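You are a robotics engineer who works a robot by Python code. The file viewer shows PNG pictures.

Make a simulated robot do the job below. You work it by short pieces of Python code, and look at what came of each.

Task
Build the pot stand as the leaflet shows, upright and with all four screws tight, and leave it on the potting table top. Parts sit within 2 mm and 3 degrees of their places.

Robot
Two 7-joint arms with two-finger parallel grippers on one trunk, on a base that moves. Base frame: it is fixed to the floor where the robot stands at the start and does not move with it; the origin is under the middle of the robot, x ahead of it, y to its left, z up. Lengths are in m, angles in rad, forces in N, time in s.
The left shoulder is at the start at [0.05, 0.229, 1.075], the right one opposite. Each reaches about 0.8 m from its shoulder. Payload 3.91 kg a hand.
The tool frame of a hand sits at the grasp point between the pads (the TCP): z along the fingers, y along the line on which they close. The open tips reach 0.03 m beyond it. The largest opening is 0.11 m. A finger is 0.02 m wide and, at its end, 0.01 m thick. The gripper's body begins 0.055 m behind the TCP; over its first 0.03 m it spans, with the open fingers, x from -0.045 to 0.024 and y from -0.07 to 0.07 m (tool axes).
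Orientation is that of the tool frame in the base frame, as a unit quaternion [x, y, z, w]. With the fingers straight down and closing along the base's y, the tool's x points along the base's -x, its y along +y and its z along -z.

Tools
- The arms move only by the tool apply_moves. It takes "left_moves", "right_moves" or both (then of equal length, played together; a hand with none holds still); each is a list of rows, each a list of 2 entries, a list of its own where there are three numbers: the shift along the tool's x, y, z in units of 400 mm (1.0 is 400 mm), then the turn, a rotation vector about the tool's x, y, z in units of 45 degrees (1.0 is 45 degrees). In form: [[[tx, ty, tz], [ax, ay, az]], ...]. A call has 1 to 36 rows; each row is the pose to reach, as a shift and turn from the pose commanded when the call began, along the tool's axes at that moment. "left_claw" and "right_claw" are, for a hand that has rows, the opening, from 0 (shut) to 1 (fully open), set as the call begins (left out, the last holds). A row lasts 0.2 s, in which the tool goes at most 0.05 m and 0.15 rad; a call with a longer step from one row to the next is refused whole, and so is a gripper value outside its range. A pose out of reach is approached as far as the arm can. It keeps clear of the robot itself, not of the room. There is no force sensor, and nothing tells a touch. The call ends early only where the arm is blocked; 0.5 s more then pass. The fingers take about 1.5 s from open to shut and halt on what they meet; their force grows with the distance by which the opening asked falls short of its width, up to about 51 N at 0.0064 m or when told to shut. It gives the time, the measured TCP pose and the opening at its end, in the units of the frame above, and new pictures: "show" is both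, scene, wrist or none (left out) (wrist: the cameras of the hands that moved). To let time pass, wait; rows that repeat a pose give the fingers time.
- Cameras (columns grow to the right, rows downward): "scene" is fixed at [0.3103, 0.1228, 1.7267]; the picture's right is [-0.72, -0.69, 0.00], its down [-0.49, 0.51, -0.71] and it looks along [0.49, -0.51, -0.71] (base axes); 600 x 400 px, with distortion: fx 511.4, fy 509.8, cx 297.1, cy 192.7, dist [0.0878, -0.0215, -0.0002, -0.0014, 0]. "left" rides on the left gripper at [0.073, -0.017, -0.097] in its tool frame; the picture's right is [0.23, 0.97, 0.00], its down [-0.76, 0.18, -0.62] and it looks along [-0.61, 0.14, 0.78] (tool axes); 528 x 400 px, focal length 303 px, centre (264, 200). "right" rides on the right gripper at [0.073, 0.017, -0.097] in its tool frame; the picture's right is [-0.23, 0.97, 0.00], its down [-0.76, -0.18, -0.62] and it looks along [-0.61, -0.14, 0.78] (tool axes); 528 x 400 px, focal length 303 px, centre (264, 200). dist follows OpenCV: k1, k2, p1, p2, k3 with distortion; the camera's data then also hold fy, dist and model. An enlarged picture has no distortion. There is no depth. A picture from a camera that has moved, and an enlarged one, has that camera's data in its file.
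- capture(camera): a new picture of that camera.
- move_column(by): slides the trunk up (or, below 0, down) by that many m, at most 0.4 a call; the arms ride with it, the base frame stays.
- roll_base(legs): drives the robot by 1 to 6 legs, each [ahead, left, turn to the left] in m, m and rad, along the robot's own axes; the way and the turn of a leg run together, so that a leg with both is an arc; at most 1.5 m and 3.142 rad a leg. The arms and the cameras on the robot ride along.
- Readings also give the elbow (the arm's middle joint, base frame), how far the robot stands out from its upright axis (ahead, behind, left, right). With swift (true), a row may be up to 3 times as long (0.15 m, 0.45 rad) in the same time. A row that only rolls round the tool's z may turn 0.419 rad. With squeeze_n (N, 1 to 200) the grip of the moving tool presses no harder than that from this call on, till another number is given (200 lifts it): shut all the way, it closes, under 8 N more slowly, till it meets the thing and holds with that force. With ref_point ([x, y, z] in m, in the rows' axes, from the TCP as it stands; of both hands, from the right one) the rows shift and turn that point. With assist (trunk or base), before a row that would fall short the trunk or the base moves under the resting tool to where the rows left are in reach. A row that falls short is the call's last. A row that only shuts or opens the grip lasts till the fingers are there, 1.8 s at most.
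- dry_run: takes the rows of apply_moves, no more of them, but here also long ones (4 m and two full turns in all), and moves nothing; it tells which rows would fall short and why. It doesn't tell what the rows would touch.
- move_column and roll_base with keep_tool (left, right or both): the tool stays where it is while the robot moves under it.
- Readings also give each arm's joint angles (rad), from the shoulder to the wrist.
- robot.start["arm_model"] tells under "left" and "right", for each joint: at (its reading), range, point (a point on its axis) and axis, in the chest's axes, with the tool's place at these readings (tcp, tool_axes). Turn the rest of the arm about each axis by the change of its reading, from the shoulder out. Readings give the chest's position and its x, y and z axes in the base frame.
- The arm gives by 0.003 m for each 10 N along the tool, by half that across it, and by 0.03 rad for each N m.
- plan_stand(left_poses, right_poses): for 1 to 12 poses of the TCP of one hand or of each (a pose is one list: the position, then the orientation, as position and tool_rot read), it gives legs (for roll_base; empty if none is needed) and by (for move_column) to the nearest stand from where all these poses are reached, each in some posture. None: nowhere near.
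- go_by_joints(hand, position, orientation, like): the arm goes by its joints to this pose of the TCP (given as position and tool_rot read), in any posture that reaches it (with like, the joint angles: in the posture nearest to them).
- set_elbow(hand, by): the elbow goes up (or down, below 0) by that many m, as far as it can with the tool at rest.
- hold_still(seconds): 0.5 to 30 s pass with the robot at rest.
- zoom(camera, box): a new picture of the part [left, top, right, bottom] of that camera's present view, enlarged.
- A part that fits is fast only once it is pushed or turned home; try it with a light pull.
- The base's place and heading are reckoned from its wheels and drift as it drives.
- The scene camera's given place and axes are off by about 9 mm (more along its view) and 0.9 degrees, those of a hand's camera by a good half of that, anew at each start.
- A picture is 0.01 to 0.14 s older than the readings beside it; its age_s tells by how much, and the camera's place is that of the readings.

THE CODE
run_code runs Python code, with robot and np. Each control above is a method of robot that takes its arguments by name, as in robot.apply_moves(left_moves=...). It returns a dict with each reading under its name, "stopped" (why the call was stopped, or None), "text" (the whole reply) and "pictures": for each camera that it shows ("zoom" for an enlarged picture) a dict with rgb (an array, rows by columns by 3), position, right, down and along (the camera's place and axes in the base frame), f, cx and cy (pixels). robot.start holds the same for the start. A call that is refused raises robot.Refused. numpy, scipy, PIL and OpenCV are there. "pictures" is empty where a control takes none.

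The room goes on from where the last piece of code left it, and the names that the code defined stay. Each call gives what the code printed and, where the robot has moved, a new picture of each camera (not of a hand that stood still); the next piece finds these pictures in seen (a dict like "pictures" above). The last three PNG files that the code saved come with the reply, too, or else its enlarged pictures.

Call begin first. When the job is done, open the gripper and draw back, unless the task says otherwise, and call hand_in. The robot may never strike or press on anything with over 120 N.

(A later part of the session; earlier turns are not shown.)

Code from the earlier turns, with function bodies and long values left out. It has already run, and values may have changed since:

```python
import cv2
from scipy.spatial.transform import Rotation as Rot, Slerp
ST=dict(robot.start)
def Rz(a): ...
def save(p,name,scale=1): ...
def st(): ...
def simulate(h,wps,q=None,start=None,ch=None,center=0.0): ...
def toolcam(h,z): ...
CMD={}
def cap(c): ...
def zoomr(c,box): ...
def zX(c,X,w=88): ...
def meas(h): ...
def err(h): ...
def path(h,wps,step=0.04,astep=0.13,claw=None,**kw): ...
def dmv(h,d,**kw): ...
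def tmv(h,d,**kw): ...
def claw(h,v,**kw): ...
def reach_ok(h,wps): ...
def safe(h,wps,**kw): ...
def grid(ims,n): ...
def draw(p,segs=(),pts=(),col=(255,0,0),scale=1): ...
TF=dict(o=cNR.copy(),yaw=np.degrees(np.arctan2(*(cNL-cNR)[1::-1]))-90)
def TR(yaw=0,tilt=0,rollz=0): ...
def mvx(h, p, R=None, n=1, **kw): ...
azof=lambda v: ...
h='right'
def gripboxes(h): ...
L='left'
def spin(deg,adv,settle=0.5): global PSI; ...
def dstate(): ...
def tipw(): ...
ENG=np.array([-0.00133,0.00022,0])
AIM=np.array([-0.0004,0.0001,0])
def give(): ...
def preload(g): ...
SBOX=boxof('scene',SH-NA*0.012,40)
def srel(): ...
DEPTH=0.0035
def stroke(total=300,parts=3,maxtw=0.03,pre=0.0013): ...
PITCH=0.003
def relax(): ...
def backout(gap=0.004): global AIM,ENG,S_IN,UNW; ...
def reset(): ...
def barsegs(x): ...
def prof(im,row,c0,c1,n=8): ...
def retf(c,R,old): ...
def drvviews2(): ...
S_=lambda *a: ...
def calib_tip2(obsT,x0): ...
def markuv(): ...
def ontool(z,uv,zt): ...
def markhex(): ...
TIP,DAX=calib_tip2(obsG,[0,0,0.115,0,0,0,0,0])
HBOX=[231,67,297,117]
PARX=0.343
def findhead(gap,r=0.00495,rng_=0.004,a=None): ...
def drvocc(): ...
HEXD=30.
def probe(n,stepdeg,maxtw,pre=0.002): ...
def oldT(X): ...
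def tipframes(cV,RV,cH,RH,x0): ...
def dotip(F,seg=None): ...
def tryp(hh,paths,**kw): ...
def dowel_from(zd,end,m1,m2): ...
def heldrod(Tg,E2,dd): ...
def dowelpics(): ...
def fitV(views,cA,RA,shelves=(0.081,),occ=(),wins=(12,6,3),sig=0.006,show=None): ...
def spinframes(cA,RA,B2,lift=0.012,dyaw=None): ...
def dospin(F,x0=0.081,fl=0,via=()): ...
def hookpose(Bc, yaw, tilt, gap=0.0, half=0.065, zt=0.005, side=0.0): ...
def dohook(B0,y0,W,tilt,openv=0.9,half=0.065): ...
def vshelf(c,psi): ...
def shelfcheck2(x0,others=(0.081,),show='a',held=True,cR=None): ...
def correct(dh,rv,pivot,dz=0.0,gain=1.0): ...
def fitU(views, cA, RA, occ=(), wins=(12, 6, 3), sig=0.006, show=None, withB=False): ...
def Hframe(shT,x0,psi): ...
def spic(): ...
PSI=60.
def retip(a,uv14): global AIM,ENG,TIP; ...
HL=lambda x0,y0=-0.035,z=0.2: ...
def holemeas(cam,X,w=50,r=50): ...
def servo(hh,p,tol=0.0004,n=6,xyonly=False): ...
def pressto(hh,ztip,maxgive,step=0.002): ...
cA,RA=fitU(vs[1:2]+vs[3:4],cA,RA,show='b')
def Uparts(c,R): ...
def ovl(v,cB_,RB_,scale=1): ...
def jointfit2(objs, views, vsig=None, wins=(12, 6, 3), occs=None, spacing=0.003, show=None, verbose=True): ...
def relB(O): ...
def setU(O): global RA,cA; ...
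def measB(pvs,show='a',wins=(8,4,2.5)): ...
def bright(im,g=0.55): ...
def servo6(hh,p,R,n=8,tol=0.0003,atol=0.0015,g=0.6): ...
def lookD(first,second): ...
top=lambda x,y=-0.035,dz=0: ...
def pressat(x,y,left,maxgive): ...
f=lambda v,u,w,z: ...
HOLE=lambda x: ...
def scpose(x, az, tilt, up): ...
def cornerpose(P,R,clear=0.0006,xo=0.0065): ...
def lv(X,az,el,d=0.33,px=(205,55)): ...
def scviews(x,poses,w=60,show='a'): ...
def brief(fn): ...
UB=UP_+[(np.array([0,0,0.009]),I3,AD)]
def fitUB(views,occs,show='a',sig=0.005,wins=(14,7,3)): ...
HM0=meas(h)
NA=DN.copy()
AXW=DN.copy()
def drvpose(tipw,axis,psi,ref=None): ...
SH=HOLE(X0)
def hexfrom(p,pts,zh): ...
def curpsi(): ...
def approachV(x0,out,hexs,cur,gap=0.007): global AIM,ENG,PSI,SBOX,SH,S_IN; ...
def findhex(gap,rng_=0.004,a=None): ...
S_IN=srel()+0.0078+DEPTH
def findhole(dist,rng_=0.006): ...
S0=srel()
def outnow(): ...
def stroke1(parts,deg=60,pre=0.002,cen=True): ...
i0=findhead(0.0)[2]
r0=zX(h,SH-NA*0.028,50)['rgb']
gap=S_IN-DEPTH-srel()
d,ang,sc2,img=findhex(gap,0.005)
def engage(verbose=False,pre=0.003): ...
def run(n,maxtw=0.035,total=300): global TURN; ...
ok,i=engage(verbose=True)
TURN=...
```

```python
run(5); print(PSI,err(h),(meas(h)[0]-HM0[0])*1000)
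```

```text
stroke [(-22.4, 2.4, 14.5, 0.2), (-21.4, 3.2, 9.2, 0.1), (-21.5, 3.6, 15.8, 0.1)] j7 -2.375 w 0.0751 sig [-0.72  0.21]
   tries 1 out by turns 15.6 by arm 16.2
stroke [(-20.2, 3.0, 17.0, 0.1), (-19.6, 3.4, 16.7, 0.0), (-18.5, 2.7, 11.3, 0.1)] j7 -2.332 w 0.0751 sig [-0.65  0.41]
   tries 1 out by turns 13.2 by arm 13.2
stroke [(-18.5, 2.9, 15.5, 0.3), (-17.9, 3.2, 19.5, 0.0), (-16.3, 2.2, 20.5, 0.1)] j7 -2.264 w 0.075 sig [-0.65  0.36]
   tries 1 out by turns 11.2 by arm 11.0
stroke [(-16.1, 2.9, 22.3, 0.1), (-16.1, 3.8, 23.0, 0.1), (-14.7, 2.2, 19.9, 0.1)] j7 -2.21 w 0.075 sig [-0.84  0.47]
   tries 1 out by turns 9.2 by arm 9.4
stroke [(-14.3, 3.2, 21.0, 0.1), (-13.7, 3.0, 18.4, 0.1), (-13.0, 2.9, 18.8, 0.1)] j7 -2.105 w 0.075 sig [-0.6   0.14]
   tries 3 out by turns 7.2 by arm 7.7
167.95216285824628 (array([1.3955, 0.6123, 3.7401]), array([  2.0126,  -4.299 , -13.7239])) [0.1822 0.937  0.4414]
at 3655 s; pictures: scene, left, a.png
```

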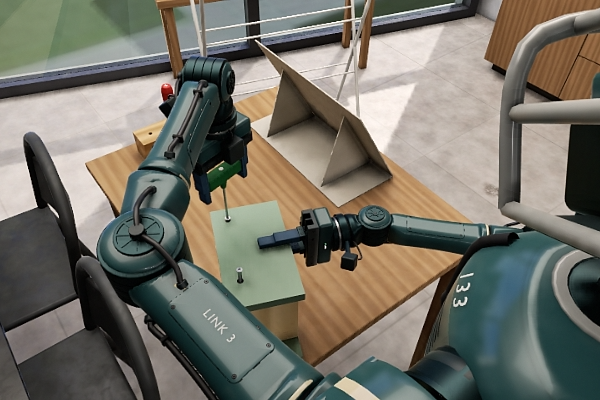

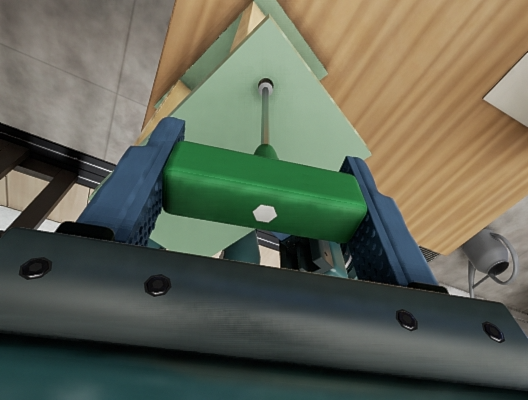

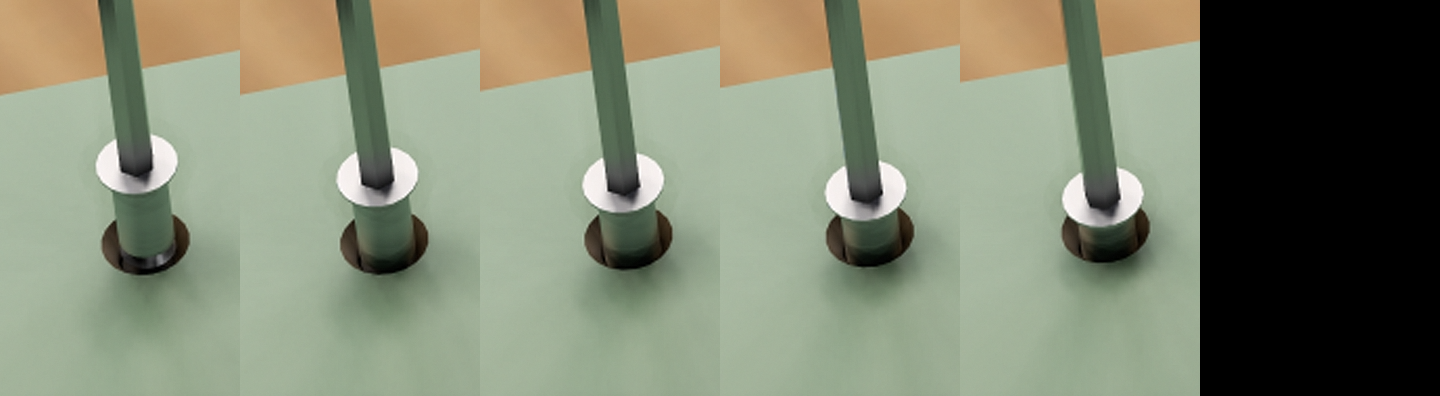

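```python
dmv(h,[0,0,-0.0035],step=0.001); print(err(h))
run(2); print(PSI,err(h),(meas(h)[0]-HM0[0])*1000)
save(grid([findhead(0.0)[2],zoomr('scene',SBOX)['rgb'],cap(h)['rgb']],3),'a')
```

```text
(array([1.3831, 0.7425, 7.294 ]), array([  2.5752,  -4.331 , -13.1645]))
stroke [(-12.5, 2.4, 21.2, 0.5), (-12.5, 3.5, 21.7, 0.1), (-10.8, 1.9, 20.3, 0.1)] j7 -2.049 w 0.075 sig [-0.93  0.18]
   tries 1 out by turns 5.3 by arm 5.5
stroke [(-10.4, 3.3, 30.5, 0.1), (-10.5, 3.3, 27.9, 0.0), (-9.3, 2.4, 18.8, 0.2)] j7 -2.002 w 0.075 sig [-0.85  0.3 ]
   tries 1 out by turns 3.3 by arm 4.0
161.44940775011617 (array([0.7714, 0.888 , 6.3602]), array([  1.8663,  -3.5203, -12.7654])) [-0.4419  1.2127 -0.4384]
at 3715 s; pictures: scene, left, a.png
```

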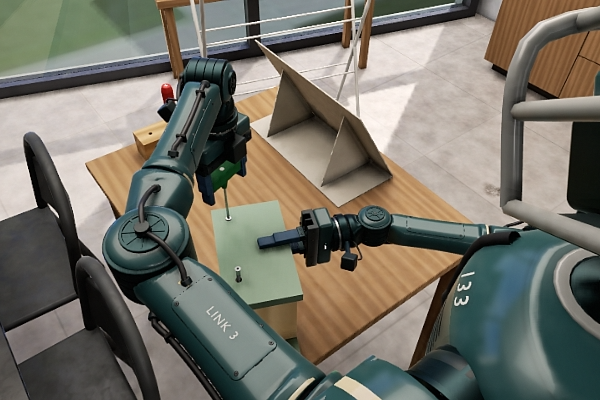

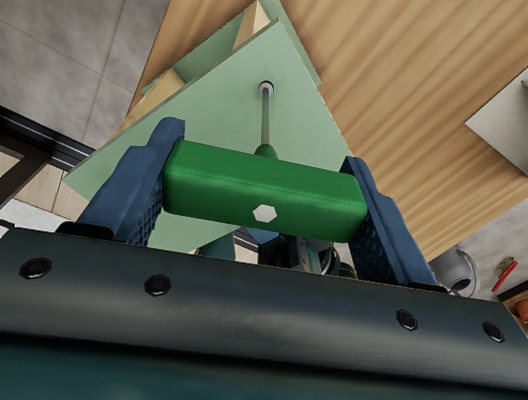

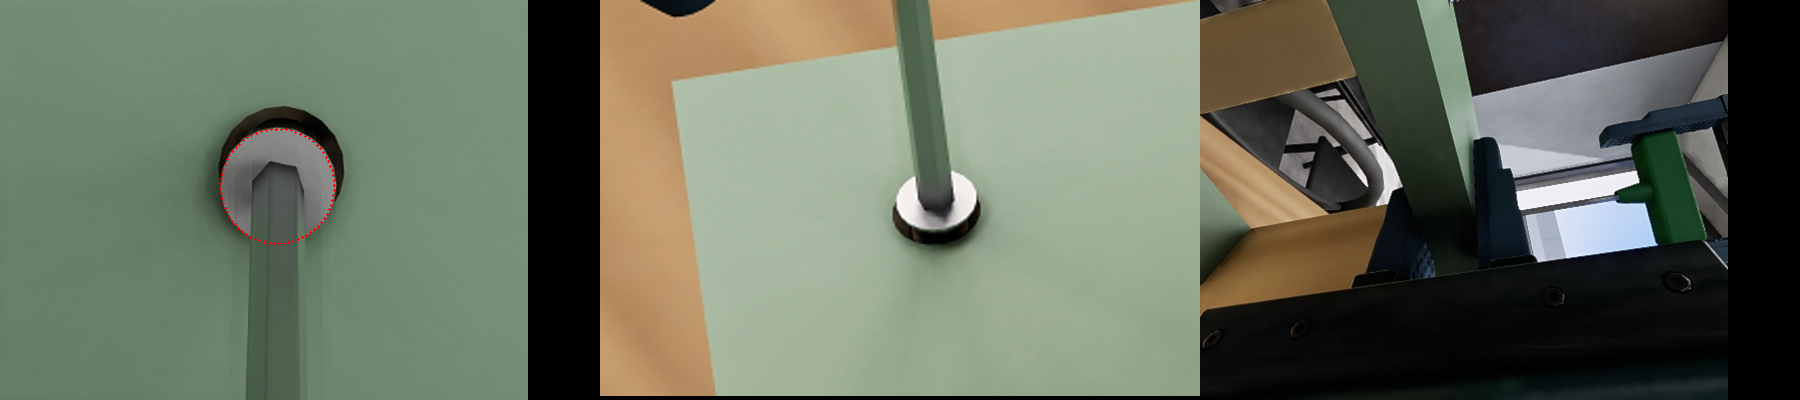

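```python
vs=[cap(L),cap(h),zX('scene',cA+[0,0,0.14],300)]; oc=[gripboxes(h)+drvocc()]*3
O,V=jointfit2([dict(c=cA+RA@[0,0,0.2],R=RA,parts=UB,sig=[0.006,0.006,0.001,0.02,0.02,0.05])],vs,occs=oc,show='a',wins=(16,8,3))
print('moved',RA.T@(O[0][0]-cA-RA@[0,0,0.2])*1000,np.degrees(Rot.from_matrix(RA.T@O[0][1]).as_rotvec()),ST['right_grip_width'],dstate())
save(np.hstack([cv2.resize(vs[0]['rgb'],None,fx=1.5,fy=1.5),cv2.resize(vs[2]['rgb'],(900,600))]),'b')
```

```text
joint n 1168 med 0.29 inl 0.84
moved [4.573  3.0388 0.0684] [ 0.1069 -0.0113 -2.9521] 0.018 {'psi': 161, 'tip': [3.6, -3.9, 0.2], 'give': 2.4, 'twist': 18.8, 'j7': -2.002, 'w': 0.075}
at 3715 s; pictures: a.png, b.png
```

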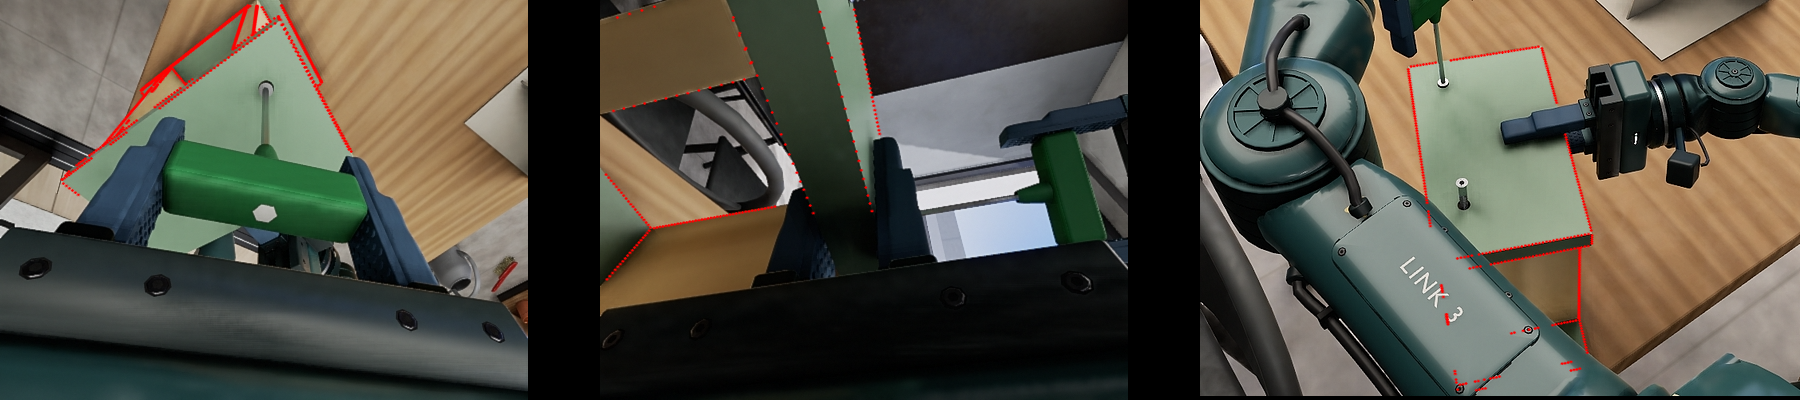

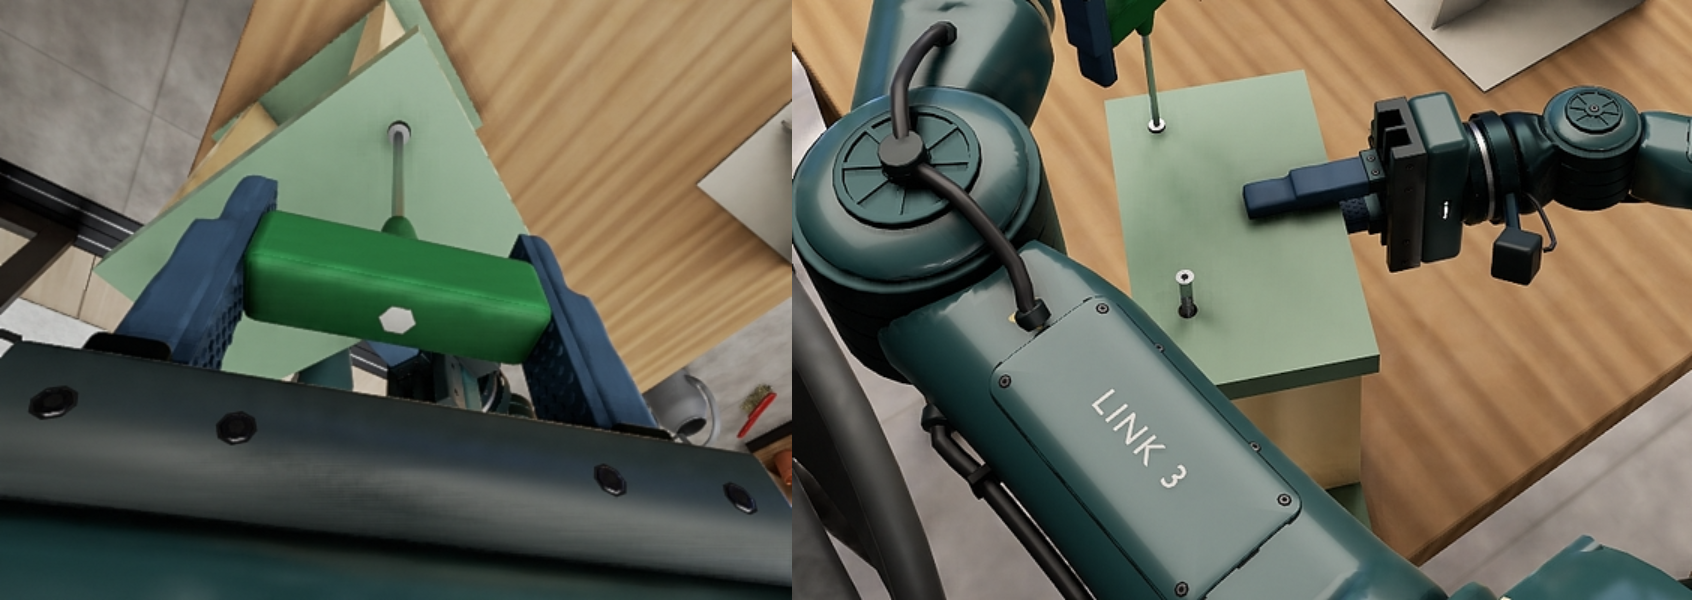

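```python
setU(O); reset()
OUTK=outnow(); REL_IN=S_IN+meas(h)[0]@AXW; REL0=S0+meas(h)[0]@AXW     # absolute heights of seated tip now and at the start
pm,Rm=meas(h); path(h,[(pm+[0,0,-0.0005],Rm)],step=0.002); claw(h,0.45)
tmv(h,[0,0,-0.085],step=0.015)
def holdV(x0,zz=0.15):
    R=Rz(azof(RA[:,1])-TF['yaw'])@TR(0,90,180); return cA+RA@[x0,-0.018,zz],R
ph,Rh=holdV(0.081); pre=ph-Rh[:,2]*0.1
w=[((CMD[h][0]+pre)/2-Rh[:,2]*0.01,Rz(azof(RA[:,1])-TF['yaw'])@TR(0,90,135)),(pre,Rh),(ph,Rh)]
print(reach_ok(h,w),simulate(h,w))
safe(h,w[:2],step=0.02); mvx(h,pre,Rh)
vs=[cap(L),cap(h)]; O=fitUB(vs,[gripboxes(h)+drvocc()]*2,sig=0.003,wins=(8,4,2.5))
```

```text
(True, 'every row is in reach') (array([ 0.6389,  0.2732, -0.9871,  0.9989,  2.7096, -0.6286,  1.0466]), np.float64(1.3285199440720605e-08), np.float64(0.11328808935594825))
joint n 578 med 0.11 inl 0.99
moved [-0.3464 -0.4653  0.2242] [ 0.06   -0.0069  0.7218]
at 3737 s; pictures: scene, right, left, a.png
```

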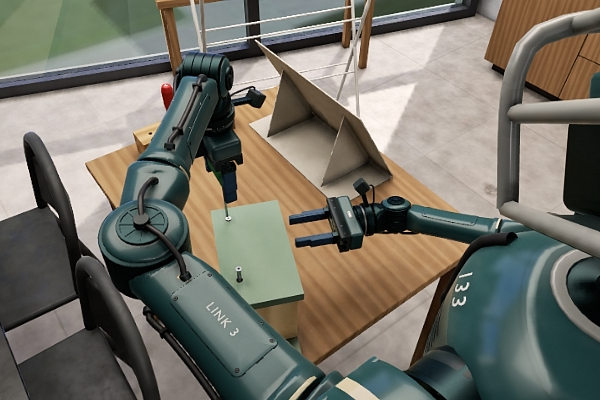

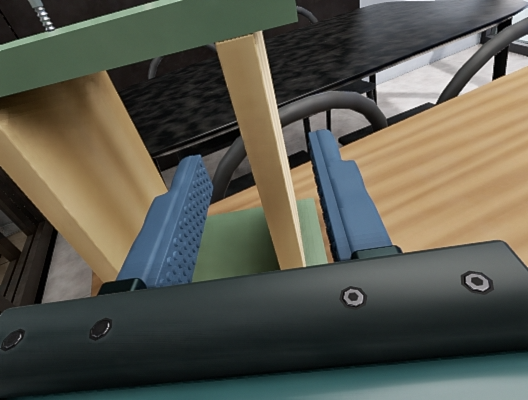

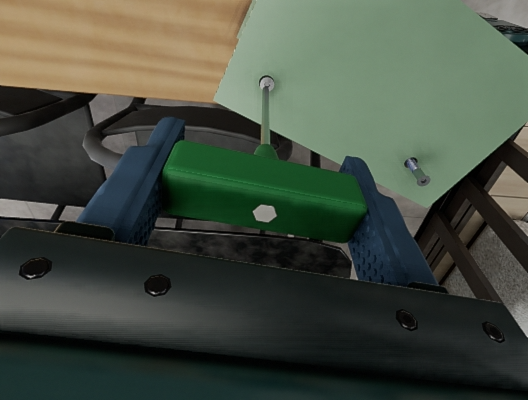

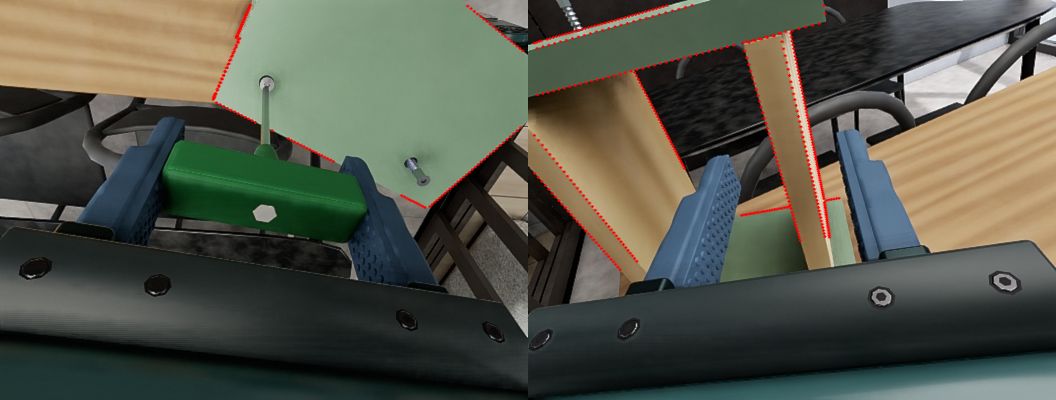

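```python
setU(O); ph,Rh=holdV(0.081)
mvx(h,ph-Rh[:,2]*0.06,Rh,step=0.015); mvx(h,ph,Rh,step=0.012); e0=err(h); w=claw(h,0,squeeze_n=200); print(w,e0,err(h)); HM0=meas(h)
S_IN=REL_IN-meas(h)[0]@AXW; S0=REL0-meas(h)[0]@AXW; SH=HOLE(0.081)
gap=S_IN-DEPTH-srel(); d,ang,sc2,img=findhex(gap,0.005); print(gap,d*1000,ang,sc2,PSI)
save(grid([img,cap(h)['rgb']],2),'a')
```

```text
0.0178 (array([0.9138, 0.7155, 0.3398]), array([-2.4854,  1.1077, -1.0822])) (array([0.9935, 0.938 , 0.3444]), array([-1.5986,  2.4137, -1.619 ]))
0.004058332650243968 [2.2157 0.2881 0.    ] 28.0 71.24489874588816 -81.82775290472978
at 3744 s; pictures: scene, right, a.png
```

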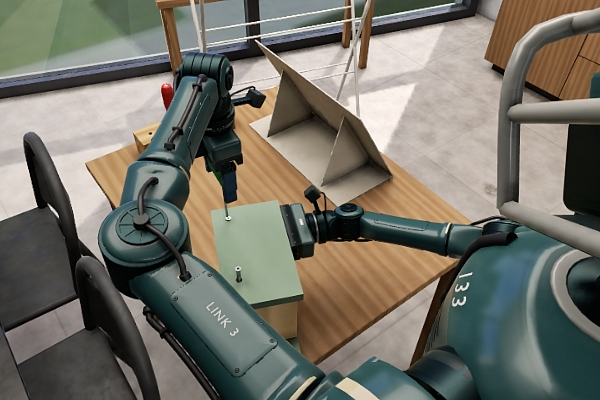

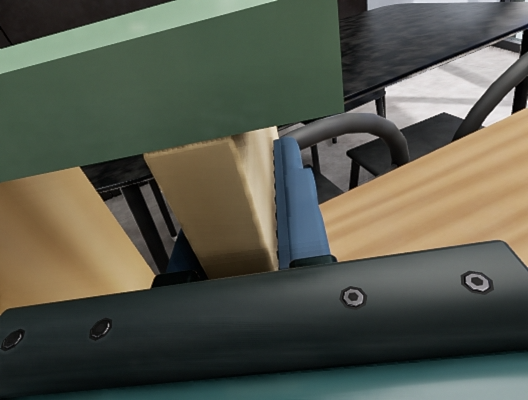

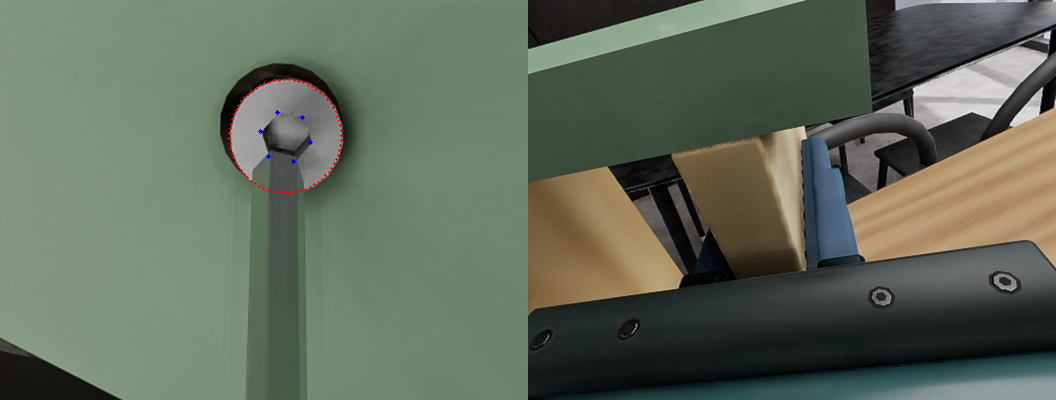

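```python
ok,i=engage(verbose=True)
def probe(n,stepdeg,maxtw,pre=0.003,follow=True):
    out=[]
    for k in range(n):
        if k%3==0: preload(pre)
        spin(stepdeg,PITCH*stepdeg/360); s=dstate(); er=err(h)[1]@AXW
        lat=tipw()-(CMD[L][0]+CMD[L][1]@TIP); lat-=AXW*(lat@AXW)
        out.append((round(PSI-np.degrees(s['twist']/1000)-np.degrees(er/1000),1),s['twist'],s['give'],s['w'],round(float(er),1),ST['right_grip_width'],round(float(np.linalg.norm(lat))*1000,1)))
        if follow and np.linalg.norm(lat)>0.002: dmv(L,lat*0.7)
        if s['twist']>maxtw or s['w']>0.0775 or ST['right_grip_width']>0.020: break
    print('angle,twist,give,w,holder,hw,lat',*[tuple(float(x) for x in o) for o in out],sep='\n'); return s
if ok:
    ps=PSI; probe(12,20,42); TURN+=PSI-ps-3.3; print(30-TURN/120,outnow())
save(grid([findhead(0.0)[2],zoomr('scene',SBOX)['rgb']],2),'a')
```

```text
[(4.1, [1.8, 0.1], -0.9), (3.5, [1.0, -1.5], 0.8), (1.3, [0.6, -0.3], -0.1), (1.1, [-0.0, 0.0], 1.1), (-0.4, [-0.2, 0.3], 0.9), (-1.9, [-0.5, 0.2], 0.5)] depth 3.2 [ 0.48 -0.18  0.  ]
angle,twist,give,w,holder,hw,lat
(-64.6, 25.9, 2.3, 0.075, 23.2, 0.0178, 2.8)
(-45.1, 30.4, 1.3, 0.075, 26.0, 0.0178, 1.9)
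(-25.3, 31.4, 1.5, 0.075, 28.6, 0.0178, 1.9)
(-5.6, 34.0, 3.1, 0.075, 32.6, 0.0178, 1.9)
(14.6, 30.9, 2.5, 0.075, 31.9, 0.0178, 2.7)
(34.3, 32.7, 2.7, 0.075, 34.2, 0.0178, 0.7)
(54.4, 30.9, 3.9, 0.075, 35.0, 0.0178, 1.0)
(74.3, 31.6, 3.1, 0.075, 36.3, 0.0178, 1.0)
(94.4, 29.5, 3.0, 0.075, 37.0, 0.0178, 0.6)
(114.4, 30.5, 3.8, 0.075, 36.1, 0.0178, 1.2)
(134.5, 29.4, 3.8, 0.075, 34.2, 0.0178, 0.9)
(154.4, 30.6, 3.7, 0.075, 35.8, 0.0178, 1.4)
1.3205081745766236 0.0014630593135948888
at 3781 s; pictures: scene, right, left, a.png
```

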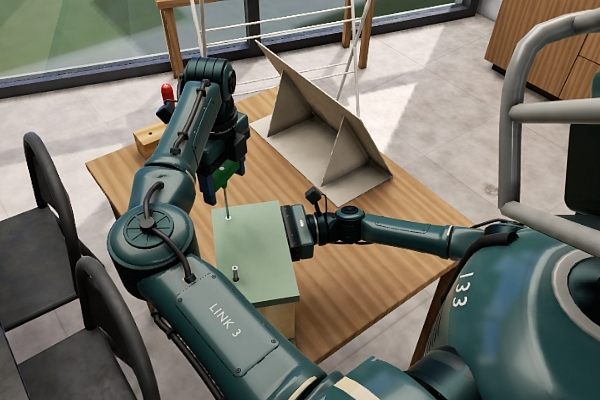

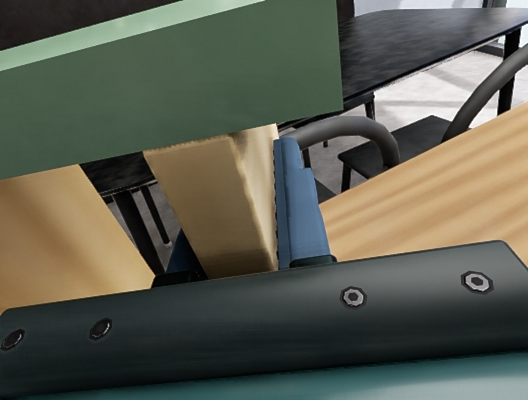

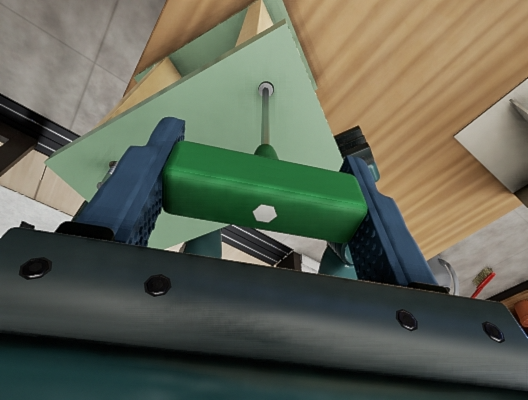

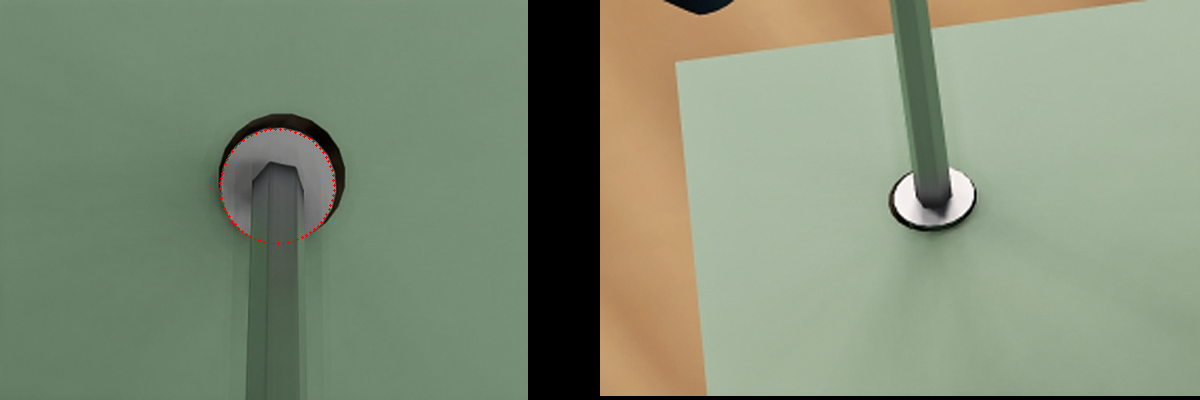

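```python
def unwind(extra=2.2):
    global UNW
    tw=max(dstate()['twist'],0)+max(err(h)[1]@AXW,0)*0.8; UNW=float(np.degrees(tw/1000)+extra); n=max(1,int(np.ceil(UNW/4)))
    for k in range(n):
        spin(-UNW/n,0)
        lat=tipw()-(CMD[L][0]+CMD[L][1]@TIP); lat-=AXW*(lat@AXW)
        if np.linalg.norm(lat)>0.0015: dmv(L,lat*0.7)
def backout(gap=0.004):
    global S_IN,ENG,AIM
    unwind(); S_IN=srel(); d,sc,img=findhead(0.0); ENG=d.copy(); AIM=ENG+[DEPTH*PARX*0.75,-0.0001,0]
    dmv(L,-AXW*(max(give(),0)+DEPTH+gap+0.002),step=0.003)
reset(); ok,i=engage(verbose=True); print(PSI,err(h))
if ok:
    ps=PSI; probe(22,10,44)
save(grid([findhead(0.0)[2],zoomr('scene',SBOX)['rgb']],2),'a')
```

```text
[(6.1, [0.4, 2.3], 0.0), (4.1, [-0.6, 1.3], 0.1), (2.5, [0.0, 0.6], 0.6), (2.3, [-0.5, -0.3], 1.5), (0.1, [-0.6, -0.5], 0.5), (-1.6, [-0.0, -0.1], 0.2), (-1.4, [-0.5, 0.0], 0.7)] depth 3.8 [0.   0.07 0.  ]
-87.42193867053322 (array([1.5999, 0.5815, 0.4633]), array([ 4.0387, -2.3722, -2.0163]))
angle,twist,give,w,holder,hw,lat
(-81.0, 35.9, 3.6, 0.075, 26.7, 0.0178, 2.6)
(-71.3, 34.3, 4.2, 0.075, 33.0, 0.0178, 2.0)
(-61.4, 34.3, 3.5, 0.075, 34.9, 0.0178, 2.0)
(-51.5, 33.2, 2.4, 0.075, 37.3, 0.0178, 0.6)
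(-41.7, 36.6, 3.3, 0.075, 37.2, 0.0178, 1.2)
(-32.0, 41.2, 3.0, 0.075, 38.3, 0.0178, 0.8)
(-21.9, 38.2, 3.1, 0.075, 40.1, 0.0178, 0.8)
(-11.7, 34.9, 3.6, 0.075, 39.7, 0.0178, 0.4)
(-1.6, 32.4, 3.7, 0.075, 39.7, 0.0178, 0.7)
(8.3, 35.0, 2.7, 0.075, 39.3, 0.0178, 0.8)
(18.3, 36.6, 2.7, 0.075, 38.9, 0.0178, 0.9)
(28.9, 28.8, 3.0, 0.075, 36.0, 0.0178, 0.7)
(38.3, 34.4, 3.1, 0.075, 40.7, 0.0178, 1.1)
(47.1, 47.9, 2.7, 0.0751, 46.9, 0.0178, 0.7)
at 3834 s; pictures: scene, left, a.png
```

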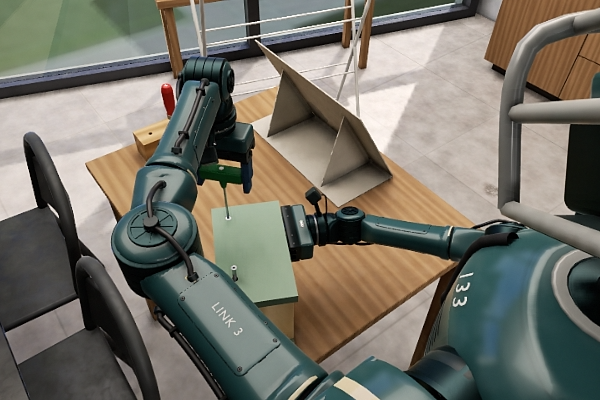

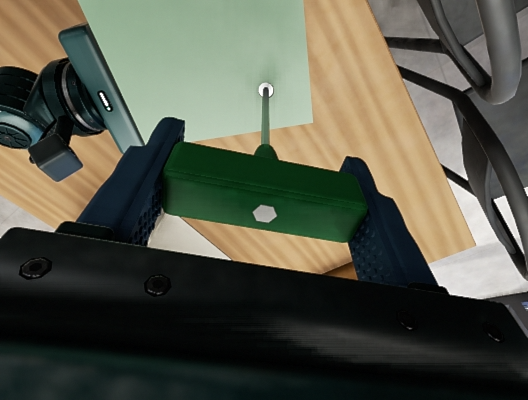

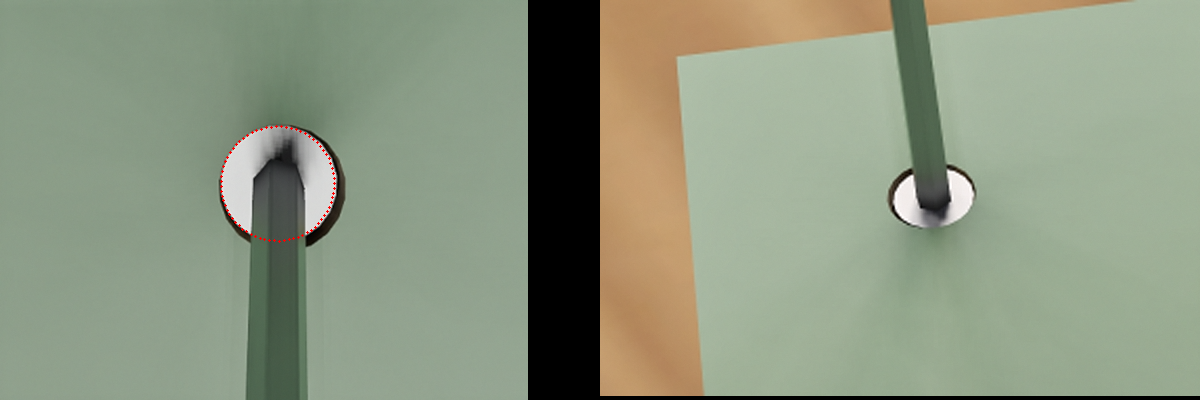

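```python
probe(9,5,100)
save(grid([findhead(0.0)[2],zoomr('scene',SBOX)['rgb']],2),'a')
```

```text
angle,twist,give,w,holder,hw,lat
(51.2, 58.1, 3.2, 0.0751, 53.0, 0.0178, 1.5)
(54.9, 72.8, 2.6, 0.0751, 61.7, 0.0178, 1.2)
(59.5, 77.7, 2.3, 0.0755, 63.3, 0.0178, 2.4)
(63.9, 77.3, 2.9, 0.0755, 74.2, 0.0178, 1.2)
(68.1, 85.1, 2.9, 0.0756, 80.3, 0.0178, 2.0)
(71.9, 100.0, 2.4, 0.0761, 86.2, 0.0179, 0.5)
(76.1, 105.7, 3.0, 0.0762, 95.1, 0.0179, 2.4)
at 3851 s; pictures: scene, right, left, a.png
```

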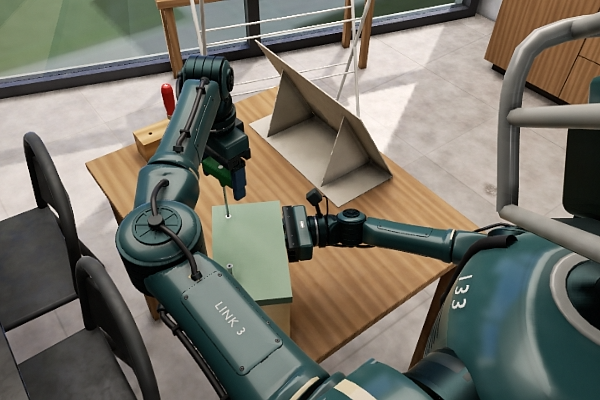

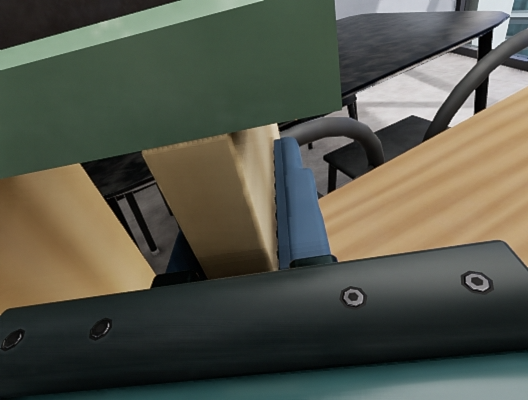

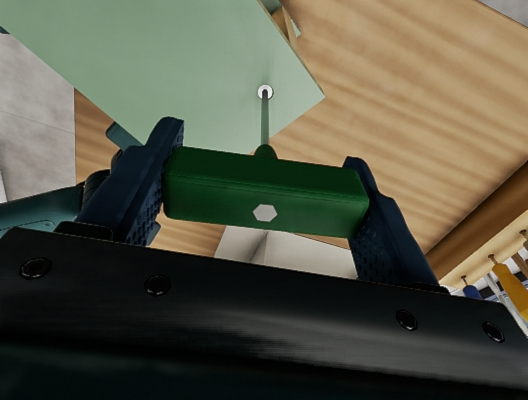

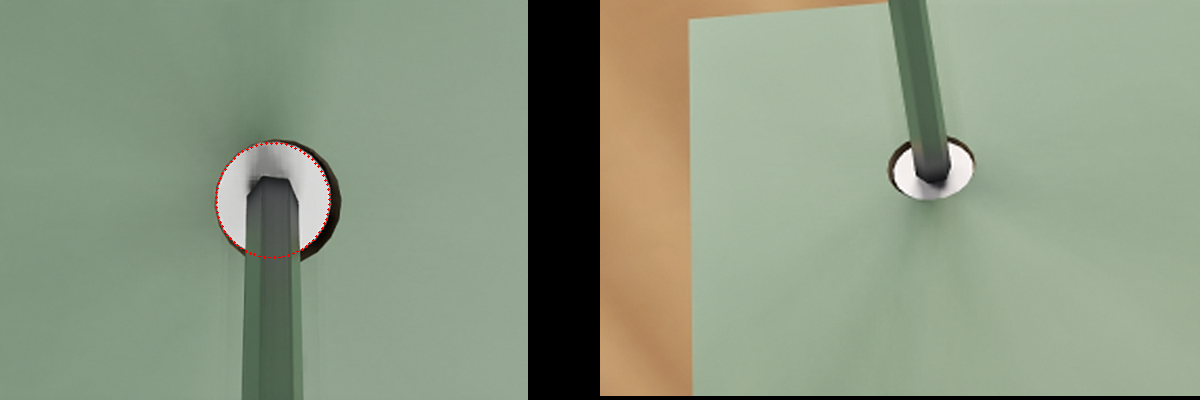

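```python
probe(2,3,116)
i1=findhead(0.0)[2]; c1=cap(L)['rgb']
unwind(); print(UNW,dstate(),err(h))
save(grid([i1,c1,findhead(0.0)[2],cap(L)['rgb']],2),'a')
```

```text
angle,twist,give,w,holder,hw,lat
(80.5, 85.0, 3.1, 0.0766, 90.6, 0.0179, 1.2)
(83.6, 85.4, 3.1, 0.0769, 88.3, 0.0182, 1.1)
11.139858515012506 {'psi': 82, 'tip': [-1.0, -1.0, 3.0], 'give': 3.2, 'twist': -8.8, 'j7': -0.681, 'w': 0.0769} (array([2.0876, 0.0818, 0.4399]), array([  2.2201,  -0.2022, -12.0901]))
at 3862 s; pictures: scene, right, left, a.png
```

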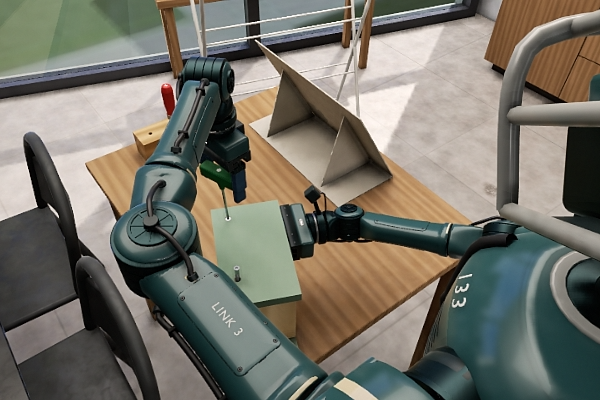

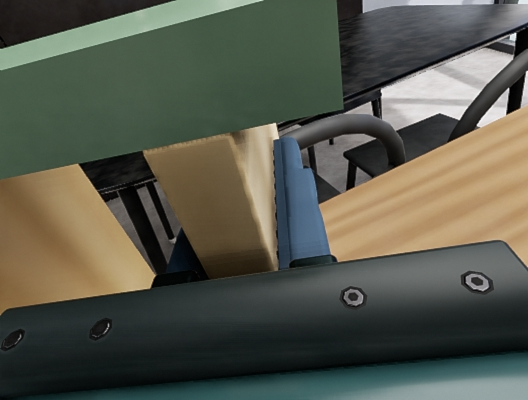

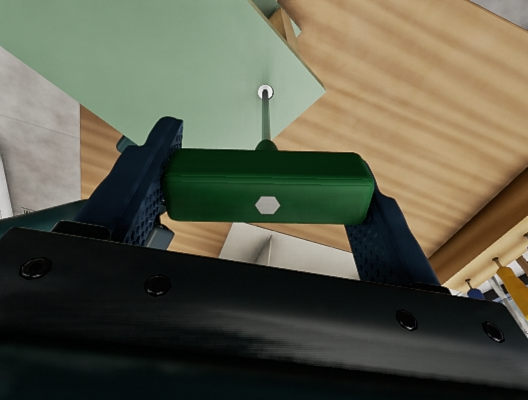

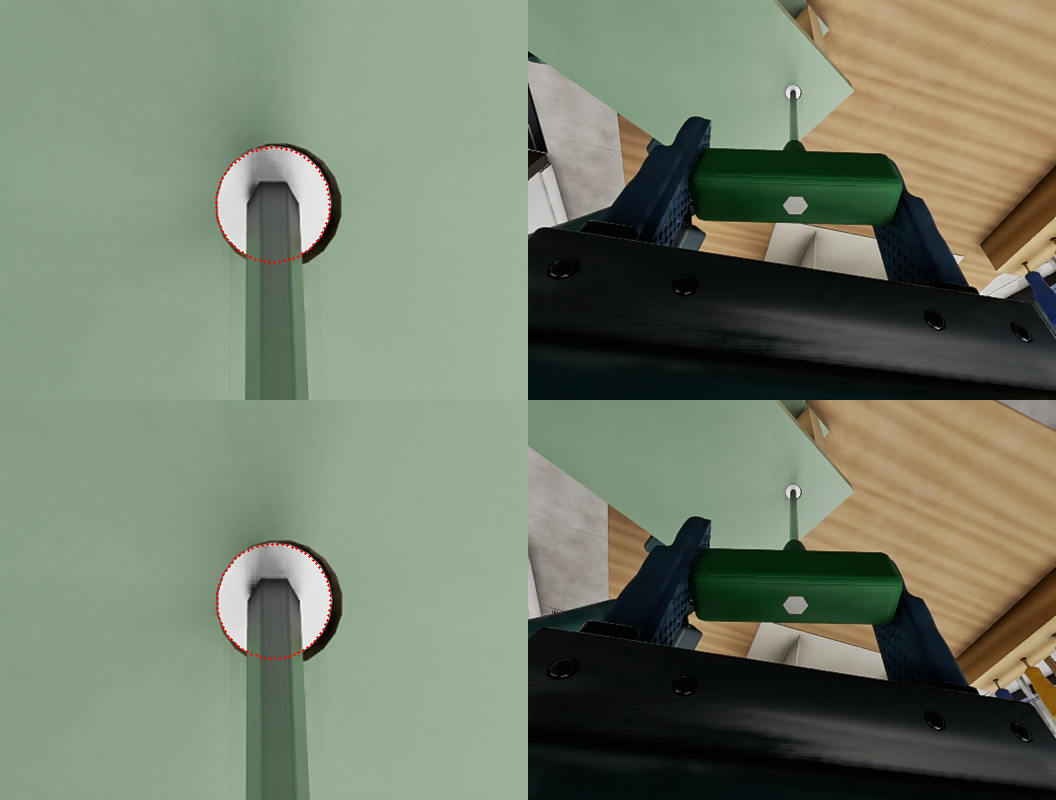

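```python
preload(0.001); relax()
w=claw(L,0,squeeze_n=12); print(w,dstate())
ims=[]
for k in range(3):
    spin(-4.5,0); print(dstate()); ims.append(cap(L)['rgb'])
w=claw(L,0,squeeze_n=200); print(w,dstate())
save(grid(ims+[cap(L)['rgb'],findhead(0.0)[2]],3),'a')
```

```text
0.0777 {'psi': 82, 'tip': [-1.2, 0.3, 2.9], 'give': 1.1, 'twist': -2.7, 'j7': -0.667, 'w': 0.0777}
{'psi': 78, 'tip': [-1.5, -0.6, 2.9], 'give': 1.1, 'twist': -4.8, 'j7': -0.592, 'w': 0.0777}
{'psi': 73, 'tip': [-0.5, -0.2, 3.0], 'give': 1.0, 'twist': -23.0, 'j7': -0.538, 'w': 0.0777}
{'psi': 69, 'tip': [-0.8, -1.2, 3.5], 'give': 0.5, 'twist': -22.4, 'j7': -0.454, 'w': 0.0772}
0.0765 {'psi': 69, 'tip': [-0.8, -1.3, 3.4], 'give': 0.6, 'twist': -19.5, 'j7': -0.454, 'w': 0.0765}
at 3871 s; pictures: scene, right, left, a.png
```

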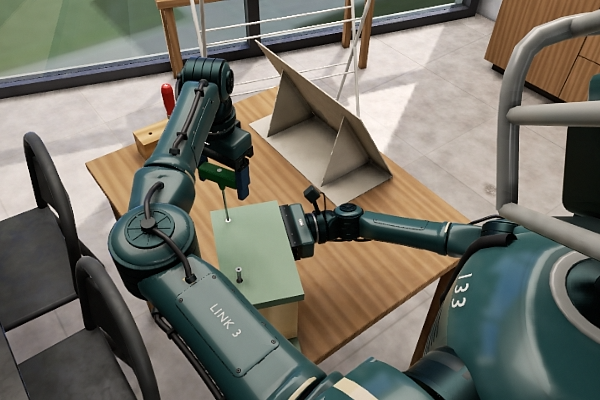

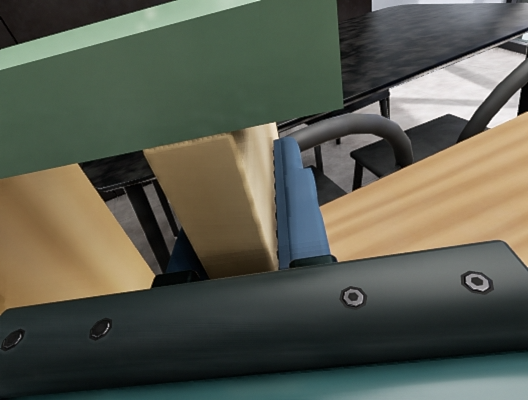

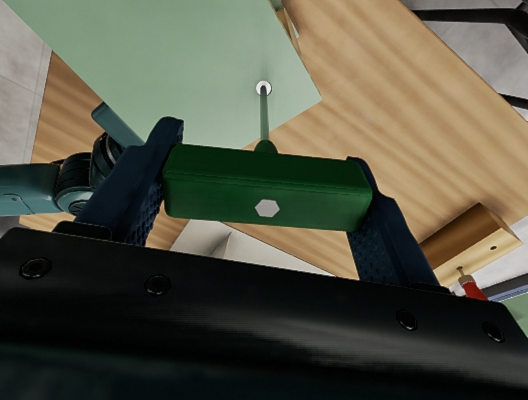

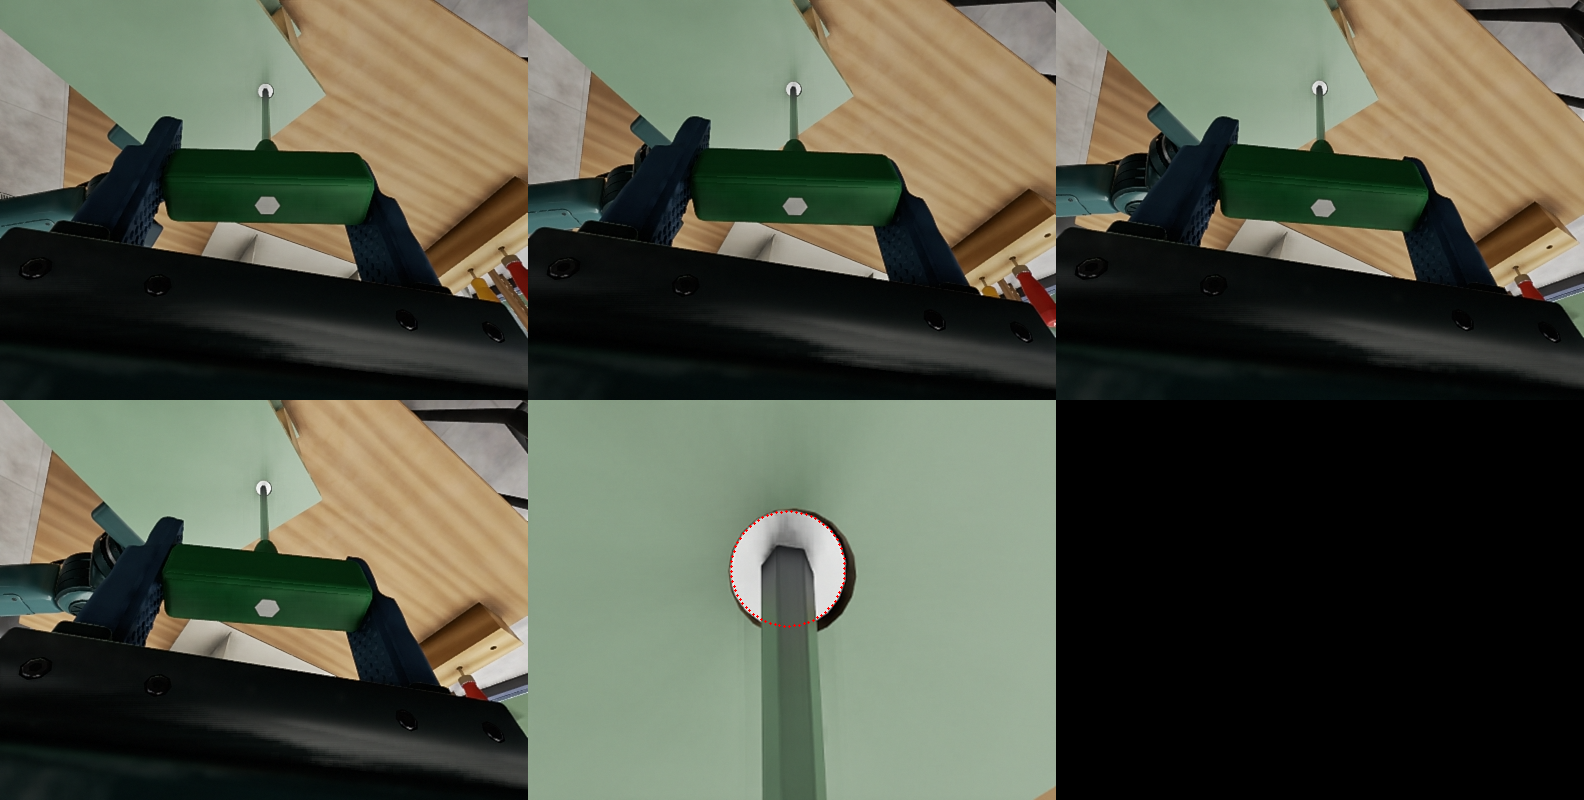

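```python
w=claw(L,0,squeeze_n=9); print(w,dstate())
ims=[]
for k in range(3):
    spin(-2.5,0); s=dstate(); print(s); ims.append(cap(L)['rgb'])
    if s['twist']<-30: break
spin(1.5,0)
w=claw(L,0,squeeze_n=200); print(w,dstate())
save(grid(ims+[cap(L)['rgb'],findhead(0.0)[2]],3),'a')
```

```text
0.077 {'psi': 69, 'tip': [-1.5, -1.0, 2.6], 'give': 1.4, 'twist': -10.0, 'j7': -0.443, 'w': 0.077}
{'psi': 66, 'tip': [-0.8, -1.7, 2.2], 'give': 1.8, 'twist': -5.2, 'j7': -0.393, 'w': 0.0764}
{'psi': 64, 'tip': [-0.6, -2.6, 2.8], 'give': 1.2, 'twist': -9.8, 'j7': -0.353, 'w': 0.0765}
{'psi': 61, 'tip': [-0.9, -2.2, 2.5], 'give': 1.5, 'twist': -14.5, 'j7': -0.318, 'w': 0.0763}
0.0751 {'psi': 63, 'tip': [0.3, -1.6, 3.2], 'give': 0.8, 'twist': -4.0, 'j7': -0.33, 'w': 0.0751}
at 3880 s; pictures: scene, left, a.png
```

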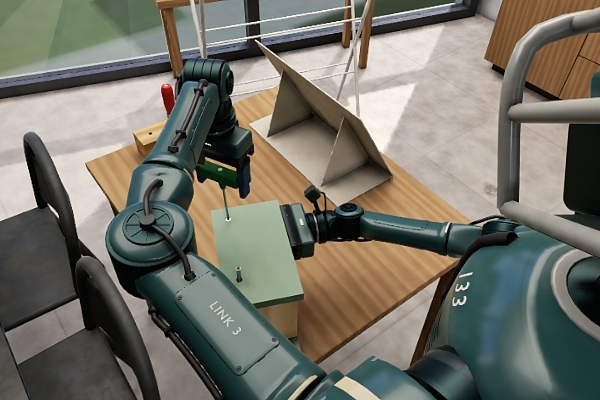

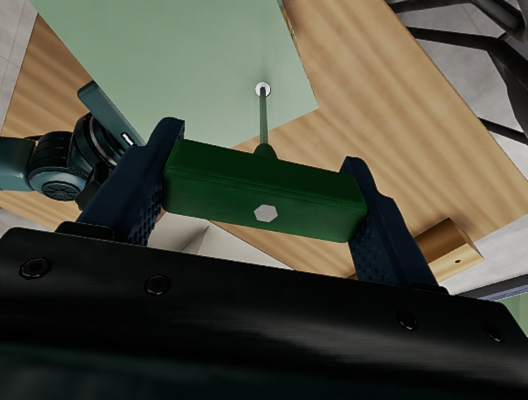

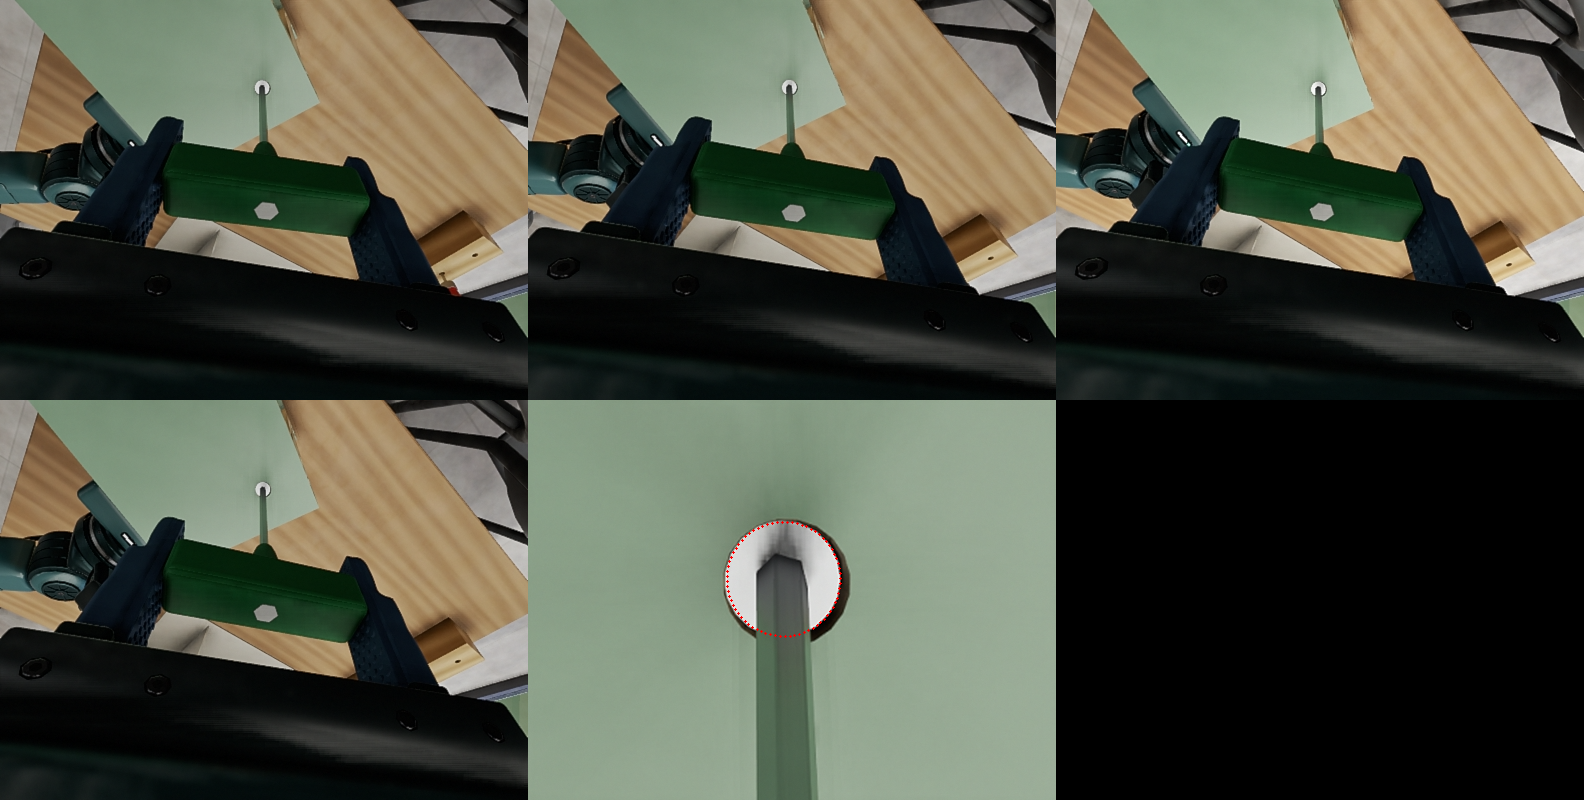

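```python
relax(); dmv(L,-AXW*0.012,step=0.003); dmv(L,-AXW*0.035,step=0.012)
a=zoomr(L,HBOX); sc3=zoomr('scene',SBOX)
pm,Rm=meas(h); claw(h,0.45); tmv(h,[0,0,-0.1],step=0.02)
vs=[cap(L),cap(h)]; O=fitUB(vs,[gripboxes(h)+drvocc()]*2,sig=0.005,wins=(12,6,3),show='b'); setU(O)
ia=draw(toolcam(L,a),pts=[TIP],scale=1.4)
save(np.hstack([ia,cv2.resize(sc3['rgb'],(840,560))]),'a')
```

```text
joint n 696 med 0.17 inl 0.97
moved [ 0.4062 -0.5482 -0.3253] [-0.125   0.1252 -0.4153]
at 3889 s; pictures: scene, right, left, b.png, a.png
```

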